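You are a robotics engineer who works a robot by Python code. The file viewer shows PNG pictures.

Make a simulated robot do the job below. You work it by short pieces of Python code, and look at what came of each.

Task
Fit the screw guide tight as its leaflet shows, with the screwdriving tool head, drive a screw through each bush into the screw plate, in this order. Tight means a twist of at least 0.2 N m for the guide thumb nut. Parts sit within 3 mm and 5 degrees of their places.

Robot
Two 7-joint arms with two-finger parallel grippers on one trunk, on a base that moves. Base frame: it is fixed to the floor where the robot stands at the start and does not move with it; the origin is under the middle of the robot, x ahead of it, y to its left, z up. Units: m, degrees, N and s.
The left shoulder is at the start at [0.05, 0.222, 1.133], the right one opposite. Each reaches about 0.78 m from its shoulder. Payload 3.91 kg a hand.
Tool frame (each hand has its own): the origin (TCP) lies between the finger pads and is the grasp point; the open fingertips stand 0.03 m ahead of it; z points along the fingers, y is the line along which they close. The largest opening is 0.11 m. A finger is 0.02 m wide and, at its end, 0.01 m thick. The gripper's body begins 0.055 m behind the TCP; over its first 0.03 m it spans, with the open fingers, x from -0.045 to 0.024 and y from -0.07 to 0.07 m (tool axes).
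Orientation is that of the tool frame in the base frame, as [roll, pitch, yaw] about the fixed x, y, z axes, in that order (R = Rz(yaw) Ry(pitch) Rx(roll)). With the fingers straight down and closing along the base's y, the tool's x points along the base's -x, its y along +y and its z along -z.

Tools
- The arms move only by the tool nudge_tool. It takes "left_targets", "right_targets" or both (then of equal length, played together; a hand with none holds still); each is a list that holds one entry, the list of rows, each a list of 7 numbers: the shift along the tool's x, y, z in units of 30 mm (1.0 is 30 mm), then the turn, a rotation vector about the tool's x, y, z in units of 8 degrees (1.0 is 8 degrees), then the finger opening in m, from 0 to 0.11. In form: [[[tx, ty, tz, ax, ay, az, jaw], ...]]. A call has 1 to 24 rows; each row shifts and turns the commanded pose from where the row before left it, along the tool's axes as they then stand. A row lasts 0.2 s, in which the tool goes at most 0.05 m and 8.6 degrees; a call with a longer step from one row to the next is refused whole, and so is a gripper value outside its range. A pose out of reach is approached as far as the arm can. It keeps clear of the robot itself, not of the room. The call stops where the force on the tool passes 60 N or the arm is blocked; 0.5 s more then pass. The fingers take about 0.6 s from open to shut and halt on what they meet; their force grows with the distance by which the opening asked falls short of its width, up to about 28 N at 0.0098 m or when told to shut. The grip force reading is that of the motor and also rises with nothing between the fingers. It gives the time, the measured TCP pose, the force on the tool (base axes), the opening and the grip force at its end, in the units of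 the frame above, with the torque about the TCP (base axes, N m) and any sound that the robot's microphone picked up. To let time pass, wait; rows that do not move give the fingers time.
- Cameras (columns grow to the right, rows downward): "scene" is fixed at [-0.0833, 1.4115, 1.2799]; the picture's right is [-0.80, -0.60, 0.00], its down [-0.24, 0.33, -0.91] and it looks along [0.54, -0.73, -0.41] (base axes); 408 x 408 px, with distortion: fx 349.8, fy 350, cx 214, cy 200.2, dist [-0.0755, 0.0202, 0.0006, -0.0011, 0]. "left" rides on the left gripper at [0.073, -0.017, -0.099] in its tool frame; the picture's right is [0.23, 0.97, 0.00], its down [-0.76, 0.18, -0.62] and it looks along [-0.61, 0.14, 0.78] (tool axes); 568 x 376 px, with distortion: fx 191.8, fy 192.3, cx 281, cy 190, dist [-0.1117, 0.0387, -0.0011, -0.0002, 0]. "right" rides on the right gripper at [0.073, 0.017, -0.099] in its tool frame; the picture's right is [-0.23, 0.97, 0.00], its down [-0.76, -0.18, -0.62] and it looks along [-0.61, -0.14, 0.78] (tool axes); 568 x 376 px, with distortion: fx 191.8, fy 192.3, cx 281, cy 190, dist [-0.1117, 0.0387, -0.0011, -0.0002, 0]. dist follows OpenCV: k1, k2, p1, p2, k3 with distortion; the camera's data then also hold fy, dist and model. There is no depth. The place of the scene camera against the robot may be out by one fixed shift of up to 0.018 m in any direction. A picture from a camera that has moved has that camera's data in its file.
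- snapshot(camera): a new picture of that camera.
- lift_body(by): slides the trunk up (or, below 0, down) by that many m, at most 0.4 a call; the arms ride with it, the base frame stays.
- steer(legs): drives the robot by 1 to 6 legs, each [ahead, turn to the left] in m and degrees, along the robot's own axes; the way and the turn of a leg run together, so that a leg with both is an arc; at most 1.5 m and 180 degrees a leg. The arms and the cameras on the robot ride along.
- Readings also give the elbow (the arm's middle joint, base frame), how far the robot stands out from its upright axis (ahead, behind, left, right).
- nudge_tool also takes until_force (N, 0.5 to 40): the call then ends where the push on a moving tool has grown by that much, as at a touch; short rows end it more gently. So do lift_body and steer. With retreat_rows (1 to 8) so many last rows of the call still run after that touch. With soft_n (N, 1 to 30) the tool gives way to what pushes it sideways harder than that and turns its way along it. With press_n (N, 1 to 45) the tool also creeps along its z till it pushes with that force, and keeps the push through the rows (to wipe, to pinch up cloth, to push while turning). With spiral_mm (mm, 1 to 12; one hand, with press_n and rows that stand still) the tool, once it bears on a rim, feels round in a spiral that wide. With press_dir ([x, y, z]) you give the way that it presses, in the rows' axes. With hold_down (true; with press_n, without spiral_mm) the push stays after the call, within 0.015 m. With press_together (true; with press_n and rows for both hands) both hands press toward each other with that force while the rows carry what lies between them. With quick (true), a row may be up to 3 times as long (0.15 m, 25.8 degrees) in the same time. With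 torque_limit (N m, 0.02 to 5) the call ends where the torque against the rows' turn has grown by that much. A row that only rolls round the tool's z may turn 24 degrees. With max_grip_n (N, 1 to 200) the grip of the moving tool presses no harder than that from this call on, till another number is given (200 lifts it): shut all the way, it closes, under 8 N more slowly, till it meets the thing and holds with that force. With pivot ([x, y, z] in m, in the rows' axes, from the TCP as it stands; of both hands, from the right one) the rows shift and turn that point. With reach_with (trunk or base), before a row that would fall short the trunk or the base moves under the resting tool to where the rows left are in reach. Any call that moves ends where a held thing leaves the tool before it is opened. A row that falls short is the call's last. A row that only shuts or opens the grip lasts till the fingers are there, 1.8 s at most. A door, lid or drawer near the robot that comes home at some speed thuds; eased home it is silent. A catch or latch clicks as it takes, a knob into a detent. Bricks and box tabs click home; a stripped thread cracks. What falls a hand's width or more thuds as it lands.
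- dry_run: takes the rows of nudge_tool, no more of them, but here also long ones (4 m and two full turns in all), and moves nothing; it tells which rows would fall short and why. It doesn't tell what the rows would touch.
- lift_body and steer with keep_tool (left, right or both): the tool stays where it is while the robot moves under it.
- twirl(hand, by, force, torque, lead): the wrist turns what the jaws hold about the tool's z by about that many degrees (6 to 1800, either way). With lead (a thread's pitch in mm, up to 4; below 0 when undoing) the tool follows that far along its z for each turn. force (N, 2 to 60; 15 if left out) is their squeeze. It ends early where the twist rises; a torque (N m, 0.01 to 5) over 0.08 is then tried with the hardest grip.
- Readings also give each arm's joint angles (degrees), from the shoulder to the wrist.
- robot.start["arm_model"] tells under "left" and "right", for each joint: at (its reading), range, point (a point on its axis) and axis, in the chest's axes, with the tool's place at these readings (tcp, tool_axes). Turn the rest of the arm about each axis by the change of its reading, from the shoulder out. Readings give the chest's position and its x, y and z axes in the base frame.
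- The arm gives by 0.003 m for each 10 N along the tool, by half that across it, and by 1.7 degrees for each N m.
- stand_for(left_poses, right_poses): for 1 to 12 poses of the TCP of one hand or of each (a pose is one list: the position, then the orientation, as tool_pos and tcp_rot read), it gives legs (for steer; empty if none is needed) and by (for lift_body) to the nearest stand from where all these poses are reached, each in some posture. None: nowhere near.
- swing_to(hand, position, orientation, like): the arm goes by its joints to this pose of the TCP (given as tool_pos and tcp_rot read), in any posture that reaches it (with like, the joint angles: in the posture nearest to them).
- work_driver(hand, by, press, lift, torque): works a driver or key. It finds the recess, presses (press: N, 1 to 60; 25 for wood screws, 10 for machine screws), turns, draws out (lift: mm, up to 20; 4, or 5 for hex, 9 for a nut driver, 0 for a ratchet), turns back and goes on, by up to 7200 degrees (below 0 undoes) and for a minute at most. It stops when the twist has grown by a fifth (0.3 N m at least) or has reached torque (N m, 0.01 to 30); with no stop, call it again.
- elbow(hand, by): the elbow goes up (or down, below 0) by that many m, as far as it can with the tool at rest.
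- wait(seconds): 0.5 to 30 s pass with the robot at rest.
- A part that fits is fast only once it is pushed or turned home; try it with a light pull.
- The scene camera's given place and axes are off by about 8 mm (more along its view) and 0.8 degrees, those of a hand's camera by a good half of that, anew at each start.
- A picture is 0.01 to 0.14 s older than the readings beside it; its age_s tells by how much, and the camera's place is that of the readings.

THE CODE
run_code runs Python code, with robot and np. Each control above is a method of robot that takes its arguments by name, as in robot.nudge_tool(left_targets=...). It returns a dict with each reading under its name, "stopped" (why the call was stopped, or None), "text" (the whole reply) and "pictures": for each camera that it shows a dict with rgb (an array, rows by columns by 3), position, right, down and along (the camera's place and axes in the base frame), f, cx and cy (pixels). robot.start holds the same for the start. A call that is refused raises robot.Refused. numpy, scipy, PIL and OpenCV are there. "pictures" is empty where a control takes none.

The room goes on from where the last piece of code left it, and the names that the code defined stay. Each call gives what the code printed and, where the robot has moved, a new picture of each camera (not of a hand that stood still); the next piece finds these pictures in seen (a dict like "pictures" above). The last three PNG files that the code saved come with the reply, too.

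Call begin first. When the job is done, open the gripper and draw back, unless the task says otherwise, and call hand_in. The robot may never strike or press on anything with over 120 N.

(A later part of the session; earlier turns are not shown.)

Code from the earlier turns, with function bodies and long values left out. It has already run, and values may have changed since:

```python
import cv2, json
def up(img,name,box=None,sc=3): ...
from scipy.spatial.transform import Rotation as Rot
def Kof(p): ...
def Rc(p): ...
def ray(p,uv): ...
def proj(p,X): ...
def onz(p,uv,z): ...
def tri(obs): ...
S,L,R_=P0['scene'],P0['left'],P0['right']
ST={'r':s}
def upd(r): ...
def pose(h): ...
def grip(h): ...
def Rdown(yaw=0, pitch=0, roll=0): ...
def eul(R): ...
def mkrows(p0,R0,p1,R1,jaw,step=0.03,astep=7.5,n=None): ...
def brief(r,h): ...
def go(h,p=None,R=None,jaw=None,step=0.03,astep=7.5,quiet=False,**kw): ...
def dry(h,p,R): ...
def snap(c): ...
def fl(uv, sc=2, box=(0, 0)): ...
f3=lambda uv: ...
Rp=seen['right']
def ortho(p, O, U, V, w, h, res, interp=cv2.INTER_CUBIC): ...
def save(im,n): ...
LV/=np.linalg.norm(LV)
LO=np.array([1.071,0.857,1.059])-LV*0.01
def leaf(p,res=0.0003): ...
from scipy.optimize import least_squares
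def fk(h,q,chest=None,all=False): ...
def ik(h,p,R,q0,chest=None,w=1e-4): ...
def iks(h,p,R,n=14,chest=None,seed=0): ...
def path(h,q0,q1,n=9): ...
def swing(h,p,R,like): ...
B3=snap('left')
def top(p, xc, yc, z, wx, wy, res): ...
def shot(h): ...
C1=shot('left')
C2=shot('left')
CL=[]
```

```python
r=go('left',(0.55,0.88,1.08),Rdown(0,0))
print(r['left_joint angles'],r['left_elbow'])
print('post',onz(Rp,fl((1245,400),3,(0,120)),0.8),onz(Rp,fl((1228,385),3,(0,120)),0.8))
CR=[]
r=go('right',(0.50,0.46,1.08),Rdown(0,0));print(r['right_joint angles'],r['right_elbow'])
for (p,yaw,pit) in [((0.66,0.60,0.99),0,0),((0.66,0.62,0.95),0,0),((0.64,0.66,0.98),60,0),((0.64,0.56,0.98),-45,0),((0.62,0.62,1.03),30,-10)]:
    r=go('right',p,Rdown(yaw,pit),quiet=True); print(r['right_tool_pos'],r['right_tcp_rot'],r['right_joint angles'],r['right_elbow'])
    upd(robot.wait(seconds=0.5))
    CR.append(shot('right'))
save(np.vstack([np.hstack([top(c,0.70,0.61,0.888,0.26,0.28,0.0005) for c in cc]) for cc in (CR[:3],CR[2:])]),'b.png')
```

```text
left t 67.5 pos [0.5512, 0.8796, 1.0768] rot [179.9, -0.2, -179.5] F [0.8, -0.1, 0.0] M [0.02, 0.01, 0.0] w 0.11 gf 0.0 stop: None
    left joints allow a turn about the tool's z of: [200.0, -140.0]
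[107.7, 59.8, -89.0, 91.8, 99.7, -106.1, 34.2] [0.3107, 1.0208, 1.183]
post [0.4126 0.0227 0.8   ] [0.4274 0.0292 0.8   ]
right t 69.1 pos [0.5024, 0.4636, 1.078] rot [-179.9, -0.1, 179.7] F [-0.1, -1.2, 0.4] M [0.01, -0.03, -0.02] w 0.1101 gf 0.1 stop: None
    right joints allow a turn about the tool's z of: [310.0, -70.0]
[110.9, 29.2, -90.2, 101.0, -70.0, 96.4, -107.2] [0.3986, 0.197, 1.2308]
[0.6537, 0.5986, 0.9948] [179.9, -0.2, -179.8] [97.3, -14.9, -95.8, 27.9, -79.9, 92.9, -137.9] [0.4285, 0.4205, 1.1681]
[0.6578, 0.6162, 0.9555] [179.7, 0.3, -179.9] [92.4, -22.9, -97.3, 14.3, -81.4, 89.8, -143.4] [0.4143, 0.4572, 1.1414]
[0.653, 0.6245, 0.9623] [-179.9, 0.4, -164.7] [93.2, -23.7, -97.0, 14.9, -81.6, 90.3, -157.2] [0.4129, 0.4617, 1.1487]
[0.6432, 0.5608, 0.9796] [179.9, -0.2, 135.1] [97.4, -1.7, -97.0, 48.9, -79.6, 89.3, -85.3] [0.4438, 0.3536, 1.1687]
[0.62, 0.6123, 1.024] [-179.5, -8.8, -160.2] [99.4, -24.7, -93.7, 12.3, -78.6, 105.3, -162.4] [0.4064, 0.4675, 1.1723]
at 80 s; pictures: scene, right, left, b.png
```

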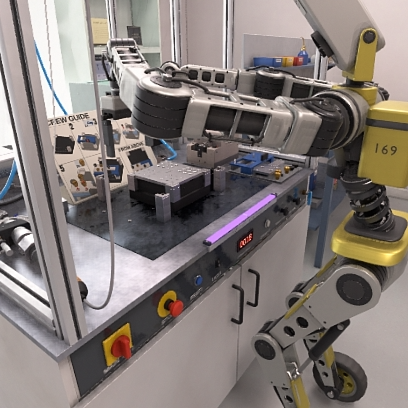

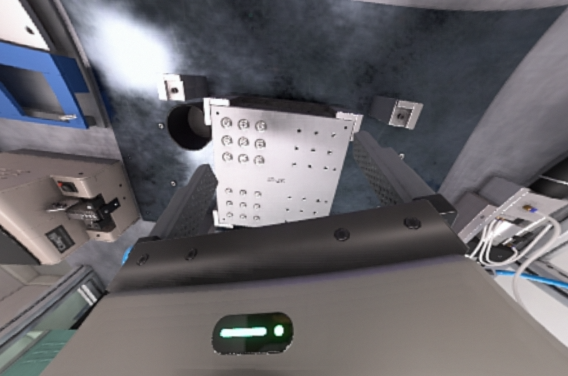

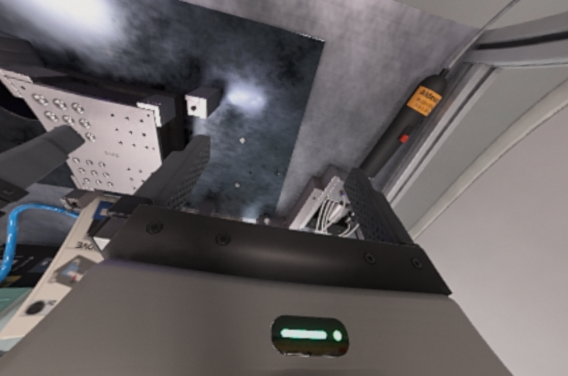

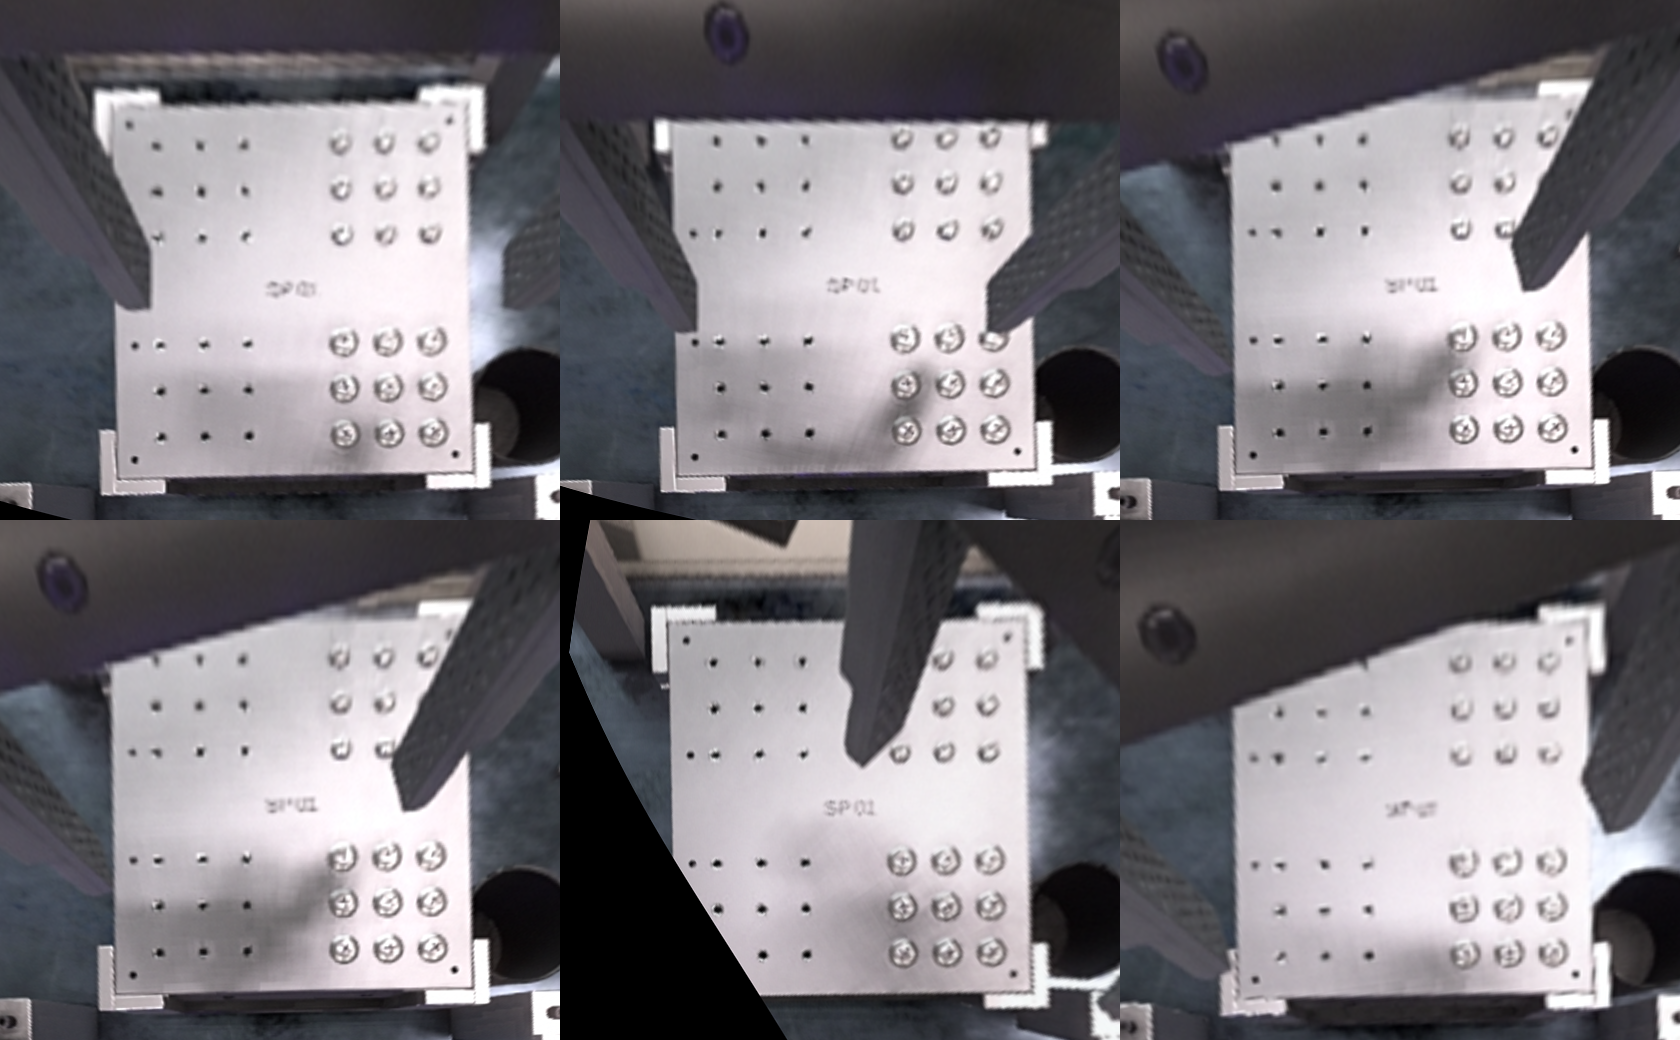

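```python
for (p,yaw,pit) in [((0.60,0.52,0.98),-95,0),((0.66,0.56,0.99),-50,18),((0.58,0.60,0.95),-10,5)]:
    r=go('right',p,Rdown(yaw,pit),quiet=True); print(r['right_tool_pos'],r['right_tcp_rot'],r['right_joint angles'],r['right_elbow'])
    upd(robot.wait(seconds=0.5))
    CR.append(shot('right'))
# nominal holes from the first left view
px=[(311,853),(400,852),(487,850),(311,761),(398,761),(486,759),(310,669),(398,668),(485,667),(308,454),(396,453),(483,452),(308,361),(394,360),(482,358),(307,270),(394,268),(482,267),(260,898),(251,228),(260,670),(259,455)]
H0=np.array([(0.83-v*0.00025,0.75-u*0.00025,0.888) for u,v in px]+[(0.83-454*0.0005+0.001,0.75-455*0.0005+0.001,0.888),(0.83-120*0.0005+0.001,0.75-449*0.0005+0.001,0.888)])
def dark(p,X,rad=0.0045,res=0.0002,sig=0.0011):
    im=top(p,X[0],X[1],X[2],0.02,0.02,res).astype('f4').mean(2)
    if im.min()<1: return None
    bg=np.median(im)
    g=cv2.GaussianBlur(im,(0,0),sig/res)
    yy,xx=np.mgrid[:im.shape[0],:im.shape[1]];c=0.01/res
    m=np.hypot(yy-c,xx-c)*res<rad
    i=np.argmin(np.where(m,g,1e9));v,u=np.unravel_index(i,g.shape)
    d=np.hypot(yy-v,xx-u)*res
    ring=im[(d>0.0045)&(d<0.0065)]
    if bg<110 or np.percentile(ring,5)<0.75*bg or g[v,u]>0.85*bg: return None
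    w=np.clip(bg-im-0.1*bg,0,None)*(d<0.0035)
    u=(w*xx).sum()/w.sum();v=(w*yy).sum()/w.sum()
    return np.array([X[0]+0.01-v*res,X[1]+0.01-u*res,X[2]])
def detect(views,H):
    OB=[]
    for i,p in enumerate(views):
        n=0
        for j,X in enumerate(H):
            Y=dark(p,X)
            if Y is not None: OB.append((i,j,proj(p,Y)));n+=1
        print(n,end=' ')
    return OB
CAL={'left':np.zeros(6),'right':np.zeros(6)}
def corr(p,c=None):
    if 'raw' in p: p=p['raw']
    if c is None: c=CAL[p['hand']]
    q=dict(p);q['raw']=p;T=p['tR']
    q['position']=np.array(p['position'])+T@c[:3]
    M=T@Rot.from_rotvec(c[3:]).as_matrix()@T.T@Rc(p)
    q['right'],q['down'],q['along']=M.T
    return q
V=CL+CR
OB=detect(V,H0)
def bundle(V,OB,H0,hands=('left','right')):
    nv=len(V)
    def un(x): return {'left':x[:6],'right':x[6:12]},x[12],x[13:13+2*len(H0)].reshape(-1,2),x[13+2*len(H0):].reshape(nv,6)
    by={i:[(j,uv) for ii,j,uv in OB if ii==i] for i in range(nv)}
    def f(x):
        c,z,H,d=un(x);out=[]
        H3=np.c_[H,np.full(len(H),z)]
        for i,p in enumerate(V):
            if not by[i]: continue
            q=corr(p,c[p['hand']]+d[i]);js=[j for j,_ in by[i]]
            out.append(((np.atleast_2d(proj(q,H3[js]))-np.array([uv for _,uv in by[i]]))/0.3).ravel())
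        out.append(x[[0,1,2,6,7,8]]/0.004);out.append(x[[3,4,5,9,10,11]]/0.008)
        out.append((d[:,:3]/0.0003).ravel());out.append((d[:,3:]/0.001).ravel());out.append((H-H0[:,:2]).ravel()/0.02)
        return np.concatenate(out)
    x0=np.r_[np.zeros(12),0.888,H0[:,:2].ravel(),np.zeros(6*nv)]
    o=least_squares(f,x0,loss='soft_l1',x_scale=0.001,max_nfev=15)
    cov=np.linalg.inv(o.jac.T@o.jac);print('sd',np.sqrt(np.diag(cov))[:15]*1000)
    return un(o.x),o
(c,z,H,d),o=bundle(V,OB,H0)
print(c,z);print(H);print(d*1000);print(np.std(o.fun[:2*len(OB)])*0.3)
```

```text
[0.601, 0.521, 0.9804] [-179.9, 0.0, 84.8] [97.3, 12.1, -93.9, 72.7, -82.4, 89.9, -24.9] [0.4395, 0.2783, 1.1699]
[0.659, 0.56, 0.99] [179.9, 18.1, 129.9] [99.6, -7.6, -100.6, 47.9, -92.6, 92.2, -75.8] [0.4394, 0.3813, 1.1795]
[0.5797, 0.5987, 0.9493] [180.0, 4.9, 170.2] [94.8, 1.0, -95.8, 71.4, -88.6, 85.3, -100.1] [0.4451, 0.3401, 1.1571]
17 13 14 17 23 22 20 21 17 15 2 5 8 sd [0.6052 0.6524 1.6828 2.8548 2.8051 2.7005 0.5184 0.5606 1.6974 2.2295 2.1829 2.6328 1.7611 0.2791 0.3552]
{'left': array([ 0.0011, -0.001 , -0.0011, -0.0003,  0.0003, -0.0018]), 'right': array([-0.0019,  0.0011, -0.0003,  0.0009, -0.0007,  0.0021])} 0.8873639592318551
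[[0.6154 0.6714]
 [0.6157 0.6494]
 [0.616  0.6272]
 [0.6386 0.6715]
 [0.6388 0.6496]
 [0.6392 0.6275]
 [0.6617 0.6719]
 [0.662  0.6497]
 [0.6621 0.6279]
 [0.716  0.6725]
 [0.7162 0.6505]
 [0.7166 0.6285]
 [0.7393 0.673 ]
 [0.7395 0.651 ]
 [0.7398 0.6289]
 [0.7624 0.6734]
 [0.7627 0.6512]
 [0.7631 0.6292]
 [0.604  0.6848]
 [0.7733 0.6871]
 [0.6616 0.6847]
 [0.716  0.6853]
 [0.6064 0.523 ]
 [0.7753 0.5257]]
[[ 0.0447 -0.0769 -0.1905  0.0633 -0.2155 -0.6186]
 [-0.1779 -0.2378  0.3829  0.2497 -0.0774 -0.0011]
 [-0.3119  0.0089  0.0047  0.1896 -0.3291 -0.3285]
 [ 0.2165  0.2428 -0.8064 -0.618   0.3238  0.2083]
 [ 0.2417  0.0194  0.1798 -0.098   0.4455 -0.3276]
 [-1.1378  0.4161 -0.9275 -0.4607 -0.8208  0.4936]
 [-0.1986  0.8332  0.321  -0.4052  0.1318  0.2505]
 [ 0.5268 -0.327  -0.1217  0.3406  0.368   0.1826]
 [ 0.0724  1.2656  0.0777 -0.1743  0.1766 -0.1502]
 [-0.8975 -0.3097 -1.5188  0.3789 -0.9932  0.3898]
 [-0.0402 -0.3169  0.4189  0.5541  0.2058  0.0679]
 [ 0.7715 -0.166   1.133   0.3679  0.5904 -0.0876]
 [-0.0405 -0.0129 -0.1362 -0.0114 -0.1858  0.0063]]
0.1361325615834939
at 89 s; pictures: scene, right
```

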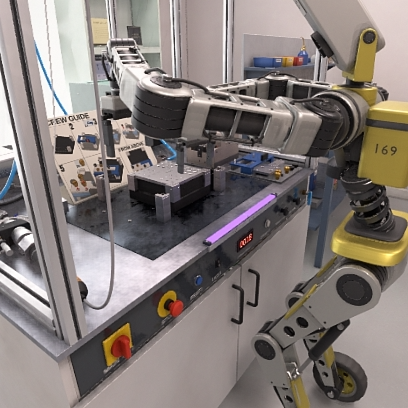

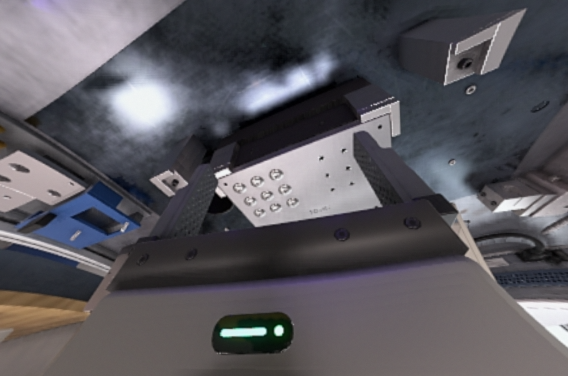

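```python
CAL['left']=c['left'].copy();CAL['right']=c['right'].copy();HP=np.c_[H,np.full(len(H),z)]
def shot(h):
    p=snap(h);p['tp'],p['tR']=pose(h);p['hand']=h;return corr(p)
def elbows(h,p,R,n=5):
    p0,R0=pose(h);q=np.array(ST['r'][h+'_joint angles']);rv=Rot.from_matrix(R0.T@R).as_rotvec()
    for a in np.linspace(0,1,n)[1:]:
        q,e=ik(h,p0+(np.array(p)-p0)*a,R0@Rot.from_rotvec(rv*a).as_matrix(),q)
        pts=fk(h,q,all=True)[2];print(q.round(0),round(e,4),'elb',pts[3].round(3),'wr',pts[5].round(3))
r=go('right',(0.58,0.52,1.02),Rdown(-10,0),quiet=True)
elbows('right',(0.60,0.20,1.0),Rdown(0,0))
elbows('right',(0.46,0.12,0.85),Rdown(0,0))
```

```text
[ 100.   27.  -91.   84.  -82.   94. -115.] 0.0 elb [0.416 0.207 1.18 ] wr [0.587 0.439 1.206]
[ 100.   38.  -91.   87.  -83.   95. -126.] 0.0 elb [0.388 0.155 1.174] wr [0.591 0.359 1.201]
[  99.   48.  -92.   86.  -84.   95. -139.] 0.0 elb [0.358 0.118 1.167] wr [0.596 0.28  1.195]
[  99.   54.  -93.   80.  -86.   95. -154.] 0.0 elb [0.333 0.094 1.161] wr [0.6  0.2  1.19]
[  97.   34.  -93.   97.  -84.   90. -110.] 0.0 elb [0.401 0.173 1.164] wr [0.552 0.419 1.168]
[  94.   54.  -96.  109.  -89.   86. -120.] 0.0 elb [0.338 0.097 1.143] wr [0.521 0.319 1.126]
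[  90.   71. -100.  111.  -94.   81. -137.] 0.0 elb [0.262 0.05  1.129] wr [0.491 0.22  1.083]
[  86.   83. -103.  106.  -95.   73. -157.] 0.0 elb [0.198 0.032 1.124] wr [0.46 0.12 1.04]
at 90 s; pictures: scene, right
```

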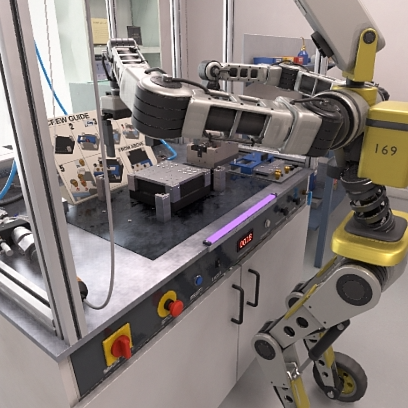

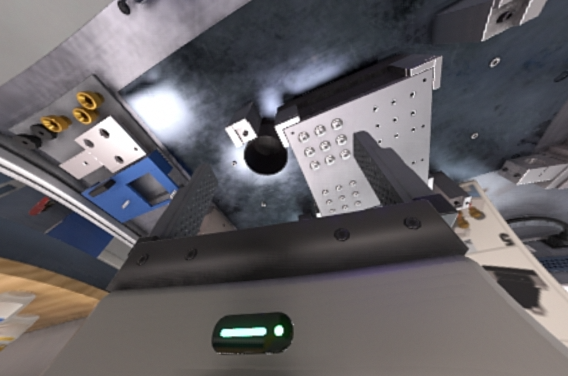

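```python
r=go('right',(0.46,0.44,1.06),Rdown(0,0),quiet=True)
elbows('left',(0.70,0.95,1.08),Rdown(0,15))
r=go('left',(0.70,0.95,1.08),Rdown(0,15));print(r['left_joint angles'],r['left_elbow'])
T1=shot('left');up(T1['rgb'][::-1,::-1],'a.png',(60,120,460,376),sc=4)
save(top(T1,0.78,1.02,0.84,0.7,0.45,0.0006),'b.png')
```

```text
[ 108.   57.  -91.   83.   97. -102.   28.] 0.0 elb [0.321 1.008 1.189] wr [0.576 0.897 1.267]
[107.  54. -91.  74.  94. -98.  21.] 0.0 elb [0.335 0.997 1.191] wr [0.601 0.915 1.267]
[106.  49. -92.  63.  92. -94.  14.] 0.0 elb [0.351 0.982 1.192] wr [0.626 0.932 1.265]
[105.  44. -91.  50.  91. -89.   6.] 0.0 elb [0.371 0.961 1.193] wr [0.651 0.95  1.264]
left t 93.3 pos [0.6958, 0.9483, 1.0847] rot [-179.9, 14.9, 179.9] F [0.1, -0.2, -0.2] M [0.03, -0.04, -0.02] w 0.11 gf 0.0 stop: None
    left joints allow a turn about the tool's z of: [180.0, -160.0]
[104.0, 44.9, -87.7, 51.8, 88.5, -91.0, 7.0] [0.3687, 0.9679, 1.1932]
at 93 s; pictures: scene, right, left, a.png, b.png
```

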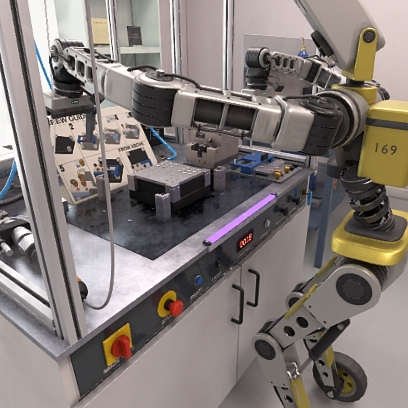

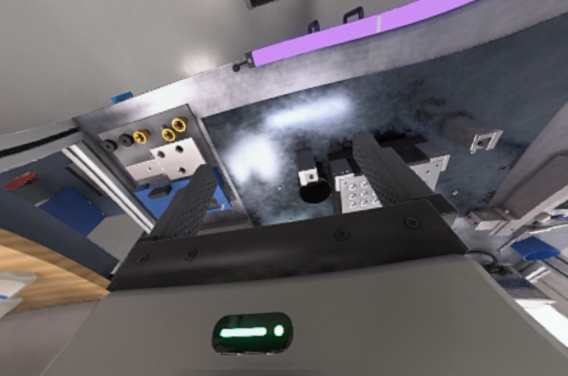

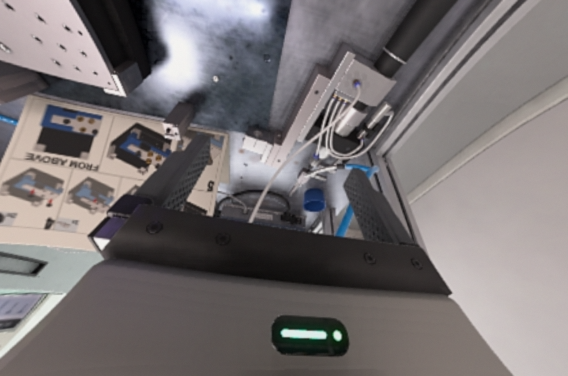

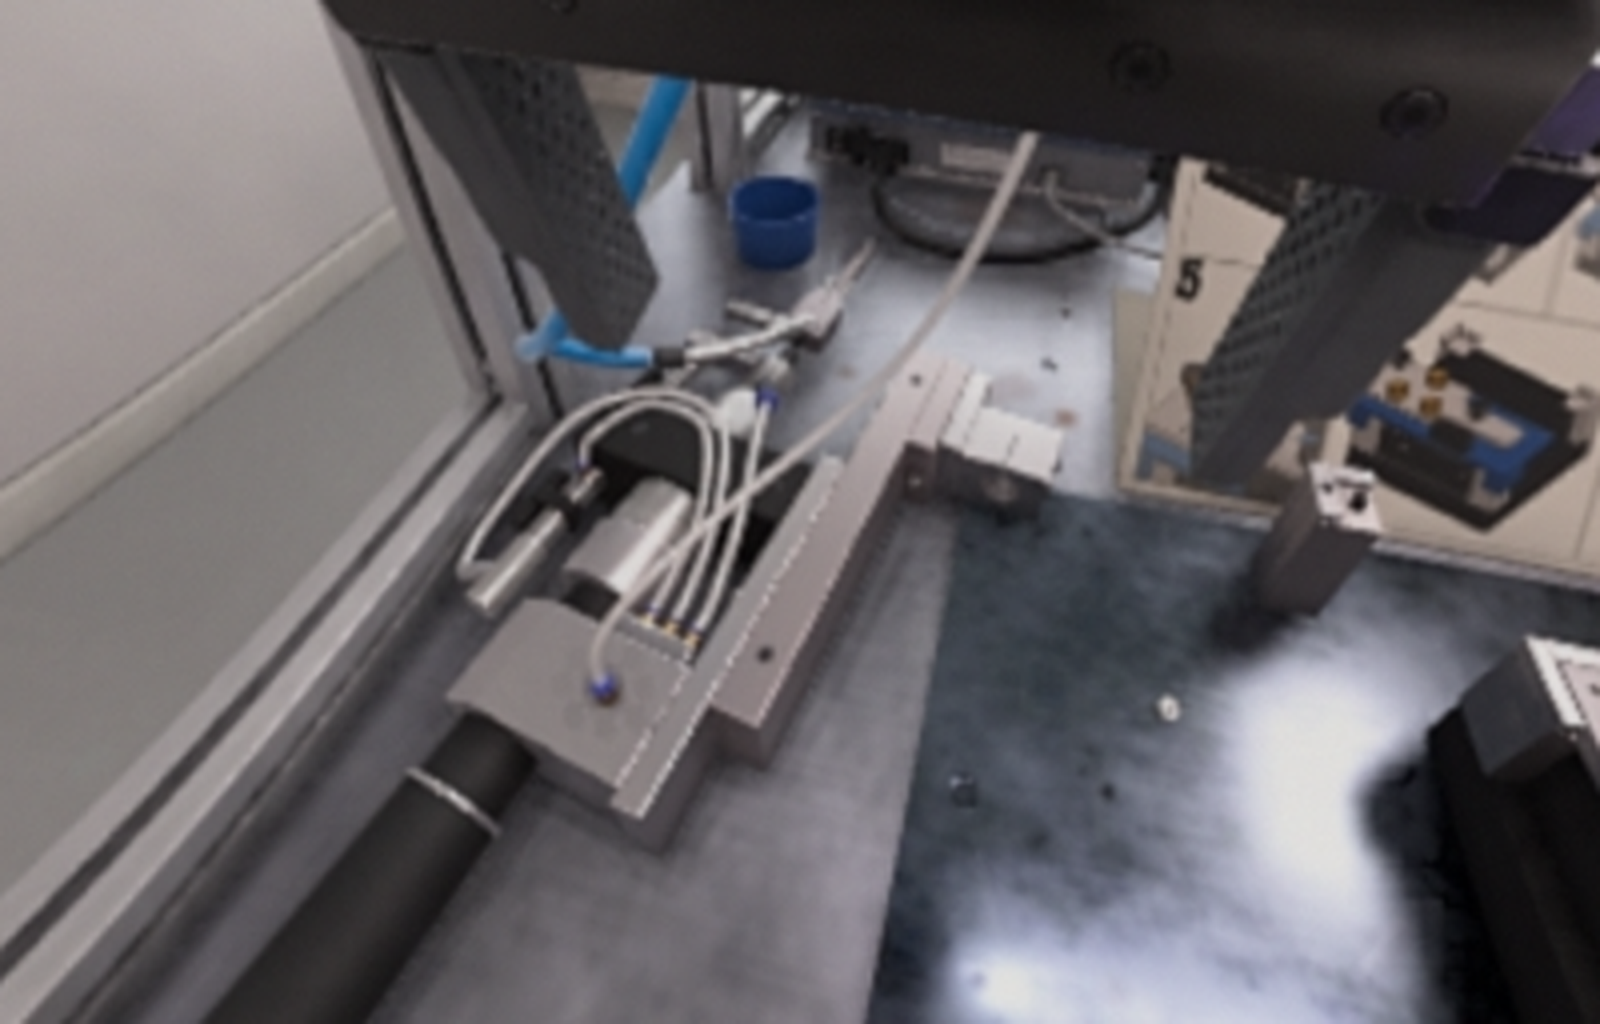

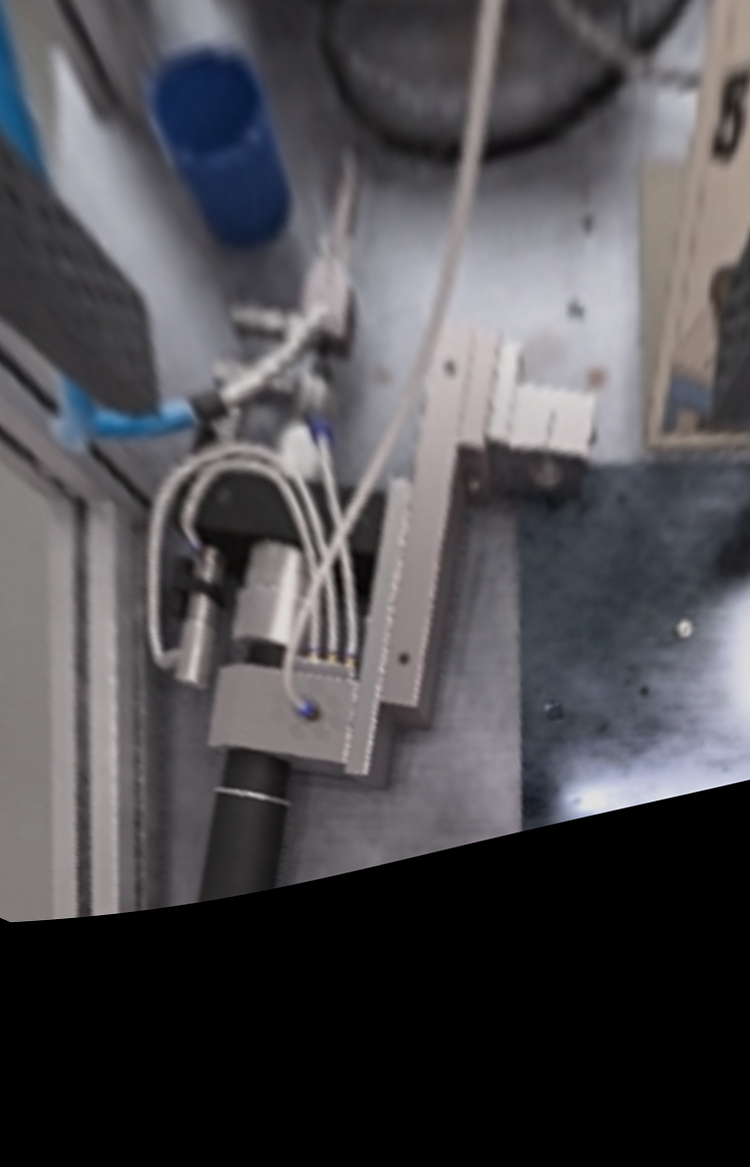

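```python
elbows('left',(0.58,1.02,1.0),Rdown(20,0))
r=go('left',(0.58,1.02,1.0),Rdown(20,0));print(r['left_joint angles'],r['left_elbow'])
T2=shot('left');up(T2['rgb'][::-1,::-1],'a.png',(60,120,460,376),sc=4)
save(top(T2,0.60,1.08,0.84,0.45,0.3,0.0004),'b.png')
```

```text
[103.  50. -89.  58.  89. -93.  13.] 0.0 elb [0.351 0.986 1.18 ] wr [0.63  0.965 1.25 ]
[102.  56. -89.  63.  90. -95.  18.] 0.0 elb [0.332 1.004 1.171] wr [0.613 0.982 1.231]
[100.  60. -90.  68.  90. -96.  23.] 0.0 elb [0.313 1.018 1.162] wr [0.597 1.001 1.211]
[ 99.  65. -92.  71.  91. -97.  26.] 0.0 elb [0.294 1.031 1.154] wr [0.58 1.02 1.19]
left t 94.9 pos [0.5828, 1.0199, 0.9974] rot [179.7, 0.3, -160.1] F [0.1, -0.6, 0.9] M [-0.01, -0.01, -0.01] w 0.11 gf 0.0 stop: None
    left joints allow a turn about the tool's z of: [190.0, -140.0]
[98.9, 64.7, -92.6, 70.7, 91.3, -96.3, 26.2] [0.2937, 1.0267, 1.1524]
at 95 s; pictures: scene, left, a.png, b.png
```

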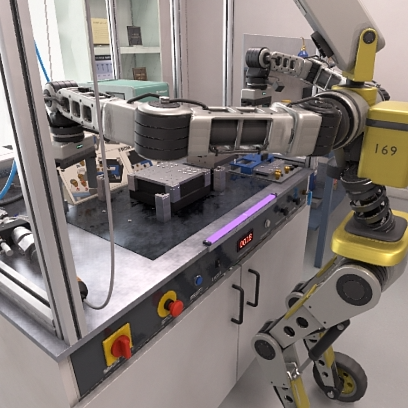

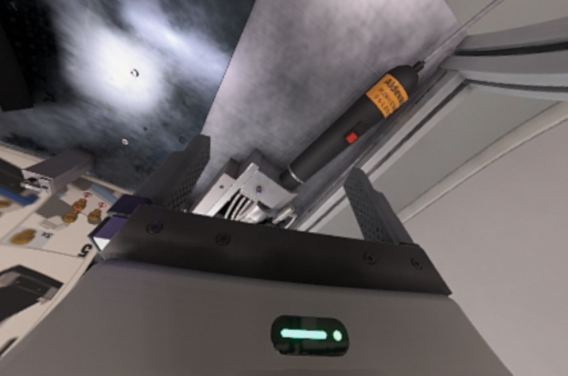

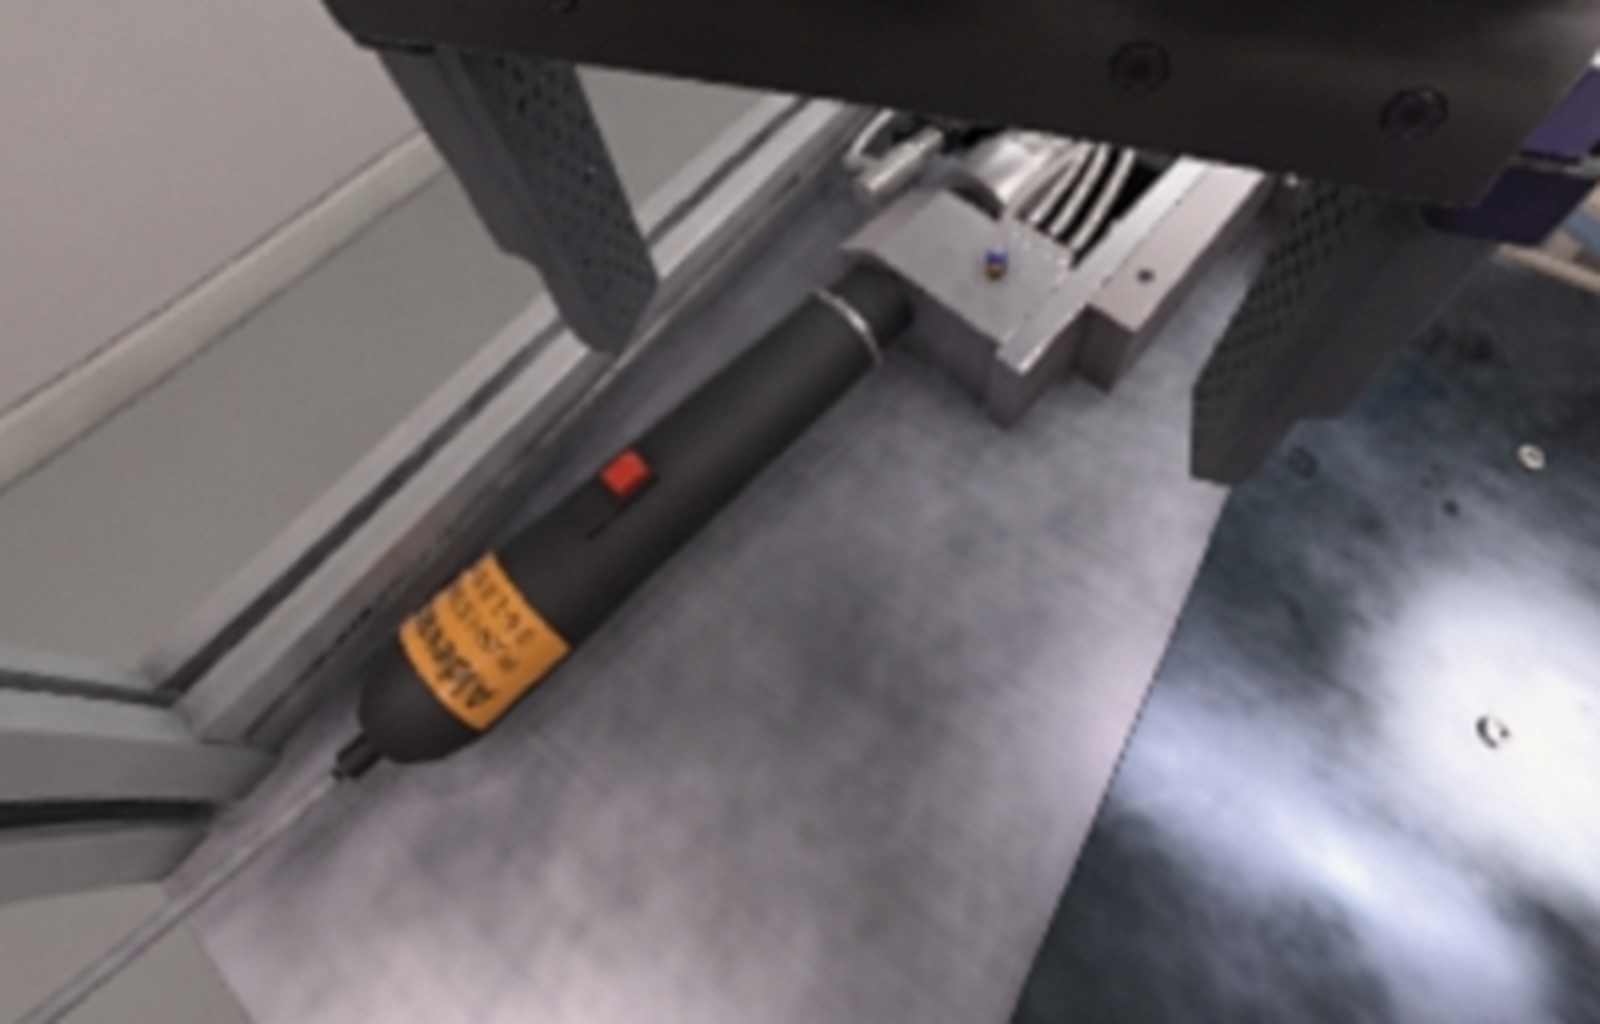

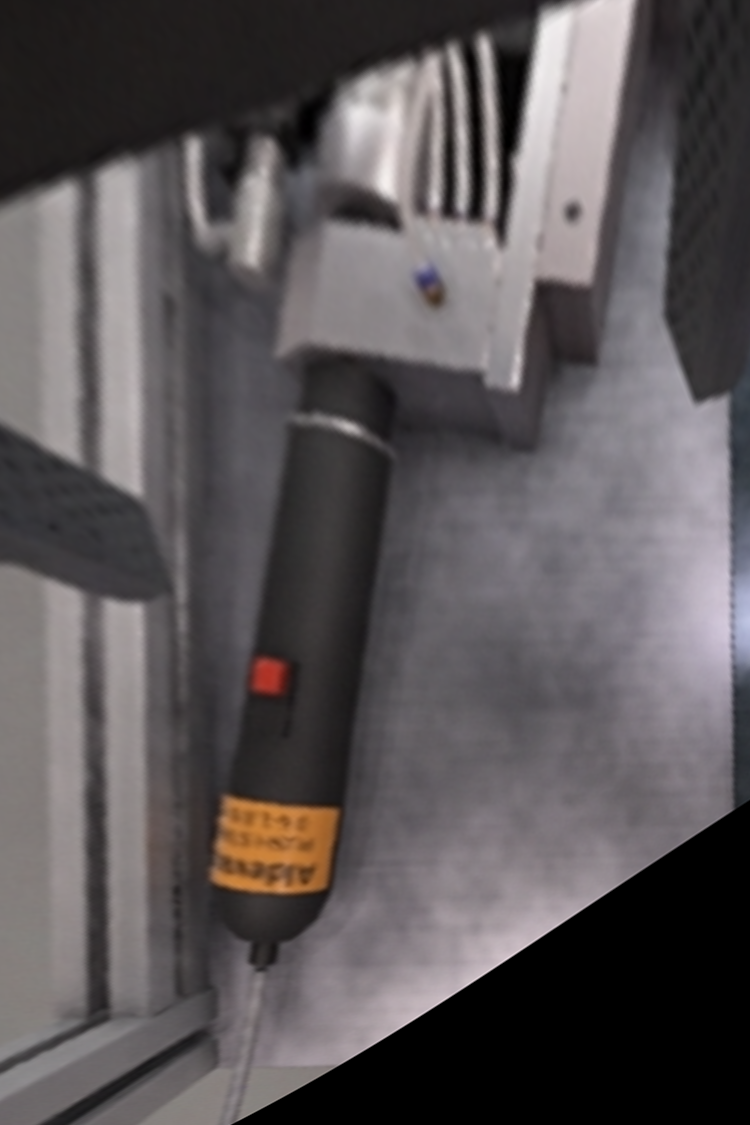

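```python
r=go('left',(0.52,0.80,1.06),Rdown(0,0))
for yy in (0.68,0.72,0.76):
    o,d=ray(S,(254,343));print('knee',o+d*(yy-o[1])/d[1])
def chestof(x,y,hd,z=1.134): return (np.array([x,y,z]),Rot.from_euler('z',hd,degrees=True).as_matrix())
tests=[((0.46,0.076,0.83),-45),((0.46,0.076,0.95),-45),((0.46,0.25,0.83),0),((0.58,0.14,0.85),0),((0.58,0.14,0.85),-90),((0.64,0.2,0.98),0),((0.68,0.70,0.92),0),((0.68,0.70,1.0),0),((0.60,0.58,0.92),-90),((0.64,0.55,0.92),0)]
for st in [(0.08,0.25,-20),(0.10,0.30,-15),(0.10,0.25,-10),(0.1,0.3,-25)]:
    print(st)
    for p,yw in tests:
        q,e=ik('left',np.array(p),Rdown(yw),[95,20,-90,70,88,-92,30],chestof(*st));print('  ',p,yw,q.round(0),round(e,3))
```

```text
left t 97.0 pos [0.5201, 0.8009, 1.0603] rot [-180.0, 0.0, -179.9] F [-0.5, 0.7, 0.4] M [0.01, 0.0, -0.01] w 0.11 gf 0.0 stop: None
    left joints allow a turn about the tool's z of: [220.0, -120.0]
knee [0.3009 0.68   0.4185]
knee [0.2799 0.72   0.4656]
knee [0.2589 0.76   0.5127]
(0.08, 0.25, -20)
   (0.46, 0.076, 0.83) -45 [ 78.   7. -97.  84.  79. -81.  54.] 0.0
   (0.46, 0.076, 0.95) -45 [ 91.   9. -90.  89.  91. -90.  55.] 0.0
   (0.46, 0.25, 0.83) 0 [ 74.  41. -95. 117.  72. -82.  98.] 0.0
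   (0.58, 0.14, 0.85) 0 [ 80.  18. -93.  74.  83. -82.  77.] 0.0
   (0.58, 0.14, 0.85) -90 [ 82.  18. -96.  74.  85. -80. -13.] 0.0
   (0.64, 0.2, 0.98) 0 [ 94.  26. -89.  71.  92. -93.  65.] 0.0
   (0.68, 0.7, 0.92) 0 [ 88.  74. -92.  52.  92. -86.  -2.] 0.0
   (0.68, 0.7, 1.0) 0 [ 99.  73. -90.  51.  87. -98.  -2.] 0.0
   (0.6, 0.58, 0.92) -90 [ 90.  86. -95.  96.  90. -86. -60.] 0.0
   (0.64, 0.55, 0.92) 0 [ 89.  77. -94.  87.  90. -86.  31.] 0.0
(0.1, 0.3, -15)
   (0.46, 0.076, 0.83) -45 [ 78. -10. -97.  68.  81. -81.  49.] 0.0
   (0.46, 0.076, 0.95) -45 [ 91.  -9. -90.  73.  91. -90.  51.] 0.0
   (0.46, 0.25, 0.83) 0 [ 74.  25. -94. 108.  72. -84. 100.] 0.0
   (0.58, 0.14, 0.85) 0 [ 80.   1. -93.  59.  83. -82.  74.] 0.0
   (0.58, 0.14, 0.85) -90 [ 81.   0. -95.  59.  85. -81. -15.] 0.0
   (0.64, 0.2, 0.98) 0 [ 93.   9. -89.  59.  92. -93.  65.] 0.0
   (0.68, 0.7, 0.92) 0 [ 88.  70. -92.  65.  91. -86.  11.] 0.0
   (0.68, 0.7, 1.0) 0 [ 97.  69. -89.  64.  89. -98.  10.] 0.0
   (0.6, 0.58, 0.92) -90 [ 90.  76. -94. 101.  89. -86. -49.] 0.0
   (0.64, 0.55, 0.92) 0 [ 89.  66. -93.  91.  89. -86.  40.] 0.0
(0.1, 0.25, -10)
   (0.46, 0.076, 0.83) -45 [ 78.  -6. -98.  77.  80. -81.  49.] 0.0
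   (0.46, 0.076, 0.95) -45 [ 91.  -5. -90.  81.  91. -90.  51.] 0.0
   (0.46, 0.25, 0.83) 0 [ 74.  28. -95. 112.  72. -84.  95.] 0.0
   (0.58, 0.14, 0.85) 0 [ 80.   3. -94.  65.  83. -82.  73.] 0.0
   (0.58, 0.14, 0.85) -90 [ 81.   3. -96.  65.  85. -81. -17.] 0.0
   (0.64, 0.2, 0.98) 0 [ 93.  11. -89.  62.  92. -93.  61.] 0.0
   (0.68, 0.7, 0.92) 0 [ 87.  60. -91.  50.  91. -87.  -1.] 0.0
   (0.68, 0.7, 1.0) 0 [ 97.  60. -90.  48.  89. -97.  -1.] 0.0
   (0.6, 0.58, 0.92) -90 [ 89.  72. -94.  94.  90. -86. -58.] 0.0
   (0.64, 0.55, 0.92) 0 [ 89.  62. -93.  84.  90. -86.  32.] 0.0
(0.1, 0.3, -25)
   (0.46, 0.076, 0.83) -45 [ 78.   4. -97.  80.  79. -81.  58.] 0.0
   (0.46, 0.076, 0.95) -45 [ 91.   5. -90.  84.  91. -90.  59.] 0.0
   (0.46, 0.25, 0.83) 0 [ 72.  37. -94. 117.  71. -84. 107.] 0.0
   (0.58, 0.14, 0.85) 0 [ 80.  17. -93.  74.  82. -82.  83.] 0.0
   (0.58, 0.14, 0.85) -90 [ 82.  17. -96.  74.  85. -80.  -7.] 0.0
   (0.64, 0.2, 0.98) 0 [ 94.  27. -89.  75.  93. -93.  73.] 0.0
   (0.68, 0.7, 0.92) 0 [ 90.  88. -95.  74.  91. -85.  11.] 0.0
   (0.68, 0.7, 1.0) 0 [  98.   87.  -88.   73.   87. -100.   11.] 0.0
   (0.6, 0.58, 0.92) -90 [ 90.  93. -95. 108.  89. -86. -50.] 0.0
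   (0.64, 0.55, 0.92) 0 [ 90.  84. -94. 100.  89. -86.  41.] 0.0
at 97 s; pictures: scene, left
```

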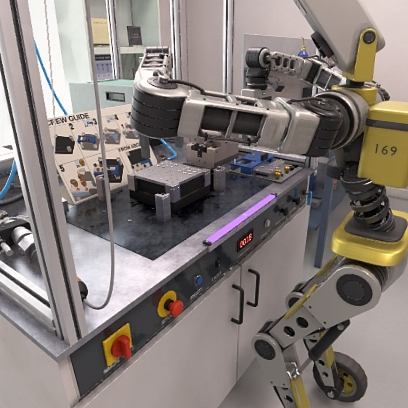

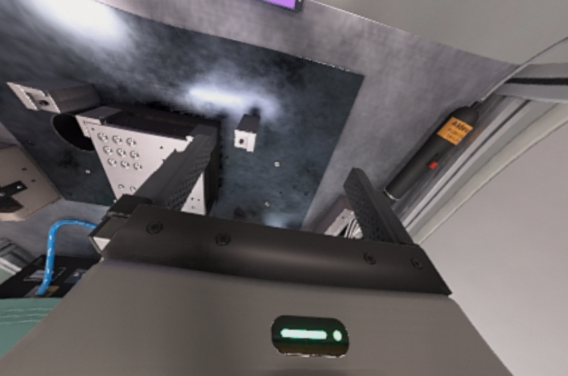

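```python
r=upd(robot.steer(legs=[[-0.45,0]]));print(r['robot x, y, heading'])
r=go('right',(-0.17,0.13,0.98),Rdown(-30,0));print(r['right_joint angles'],r['right_elbow'],r['stands out'])
def base(): return ST['r']['robot x, y, heading']
def wrap(a): return (a+180)%360-180
def drive_to(x,y,hd=None,back=False):
    bx,by,bh=base();a=np.degrees(np.arctan2(y-by,x-bx));d=np.hypot(x-bx,y-by)
    if back: a+=180;d=-d
    legs=[[0,float(wrap(a-bh))],[float(d),0]]
    if hd is not None: legs.append([0,float(wrap(hd-a))])
    legs=[l for l in legs if abs(l[0])>0.002 or abs(l[1])>0.2]
    r=upd(robot.steer(legs=legs));print(r['robot x, y, heading'],r['stopped']);return r
r=drive_to(-0.195,0.373,-18)
print(r['text'])
```

```text
[-0.3549, 0.5553, -0.3]
right t 103.4 pos [-0.1709, 0.1313, 0.9795] rot [179.9, -0.1, 150.0] F [0.2, 1.2, 1.0] M [-0.02, 0.0, 0.0] w 0.1101 gf 0.0 stop: None
    right joints allow a turn about the tool's z of: [300.0, -40.0]
[96.7, 121.5, -83.7, 138.6, -83.2, 100.5, -132.9] [-0.4485, 0.0661, 1.1143] [0.469, 0.293, 0.52, 0.544]
[-0.197, 0.3715, -18.2] None
t: 109.0
left_tool_pos: [0.2823, 0.4837, 1.0613]
left_tcp_rot: [-179.9, -0.2, 162.3]
left_force: [0.3, -0.4, 1.0]
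left_moment: [-0.02, 0.0, 0.03]
left_grip_width: 0.11
left_gripper_force: 0.1
left_joint angles: [106.5, 55.9, -87.8, 104.1, 103.2, -103.0, 50.4]
left_elbow: [0.1624, 0.7342, 1.1796]
right_tool_pos: [-0.1488, -0.0877, 0.9804]
right_tcp_rot: [179.9, -0.1, 132.3]
right_force: [-0.2, -0.9, 0.4]
right_moment: [0.03, 0.01, -0.02]
right_grip_width: 0.1101
right_gripper_force: 0.1
right_joint angles: [96.5, 121.4, -83.6, 138.4, -83.2, 100.5, -132.9]
right_elbow: [-0.4297, -0.0662, 1.1142]
trunk travel left (down, up): [-0.37, 0.112]
robot x, y, heading: [-0.197, 0.3715, -18.2]
stands out: [0.469, 0.293, 0.52, 0.544]
chest position: [-0.1966, 0.3716, 1.1278]
chest axes: [[0.9503, -0.3113, 0.0], [0.3113, 0.9503, 0.0001], [-0.0001, -0.0001, 1.0]]
at 109 s; pictures: scene, right, left
```

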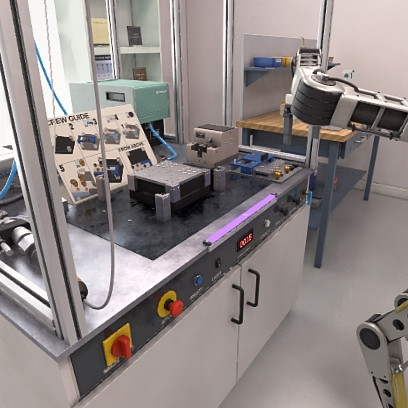

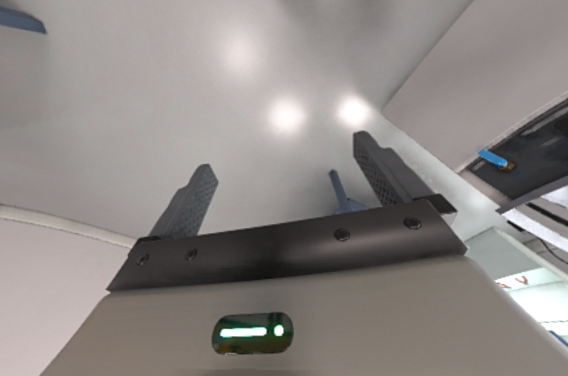

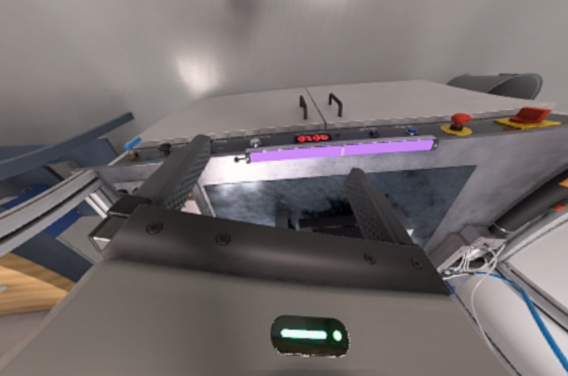

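```python
r=upd(robot.steer(legs=[[0.295,0]]));print(r['robot x, y, heading'],r['stopped'])
TV=[]
for p,yw in [((0.60,0.19,1.0),0),((0.53,0.17,0.94),0)]:
    r=go('left',p,Rdown(yw,0));print(r['left_joint angles'],r['left_elbow']);upd(robot.wait(seconds=0.5))
    TV.append(shot('left'))
save(top(TV[0],0.57,0.16,0.82,0.34,0.32,0.0003),'a.png')
save(top(TV[1],0.57,0.16,0.82,0.34,0.32,0.0003),'b.png')
```

```text
[0.0795, 0.2803, -18.3] None
left t 113.1 pos [0.5972, 0.1897, 0.9993] rot [179.9, -0.2, -179.9] F [0.1, -0.3, 0.5] M [-0.02, 0.01, 0.01] w 0.11 gf 0.1 stop: None
    left joints allow a turn about the tool's z of: [240.0, -100.0]
[98.7, 19.1, -91.6, 73.6, 97.6, -93.7, 73.3] [0.4968, 0.4595, 1.1699]
left t 114.8 pos [0.5333, 0.1692, 0.9408] rot [-180.0, 0.2, -180.0] F [-0.1, -0.2, 0.6] M [-0.03, 0.01, -0.01] w 0.11 gf 0.0 stop: None
    left joints allow a turn about the tool's z of: [250.0, -80.0]
[92.4, 19.0, -94.3, 87.9, 92.3, -86.5, 87.4] [0.498, 0.4574, 1.1475]
at 115 s; pictures: scene, right, left, a.png, b.png
```

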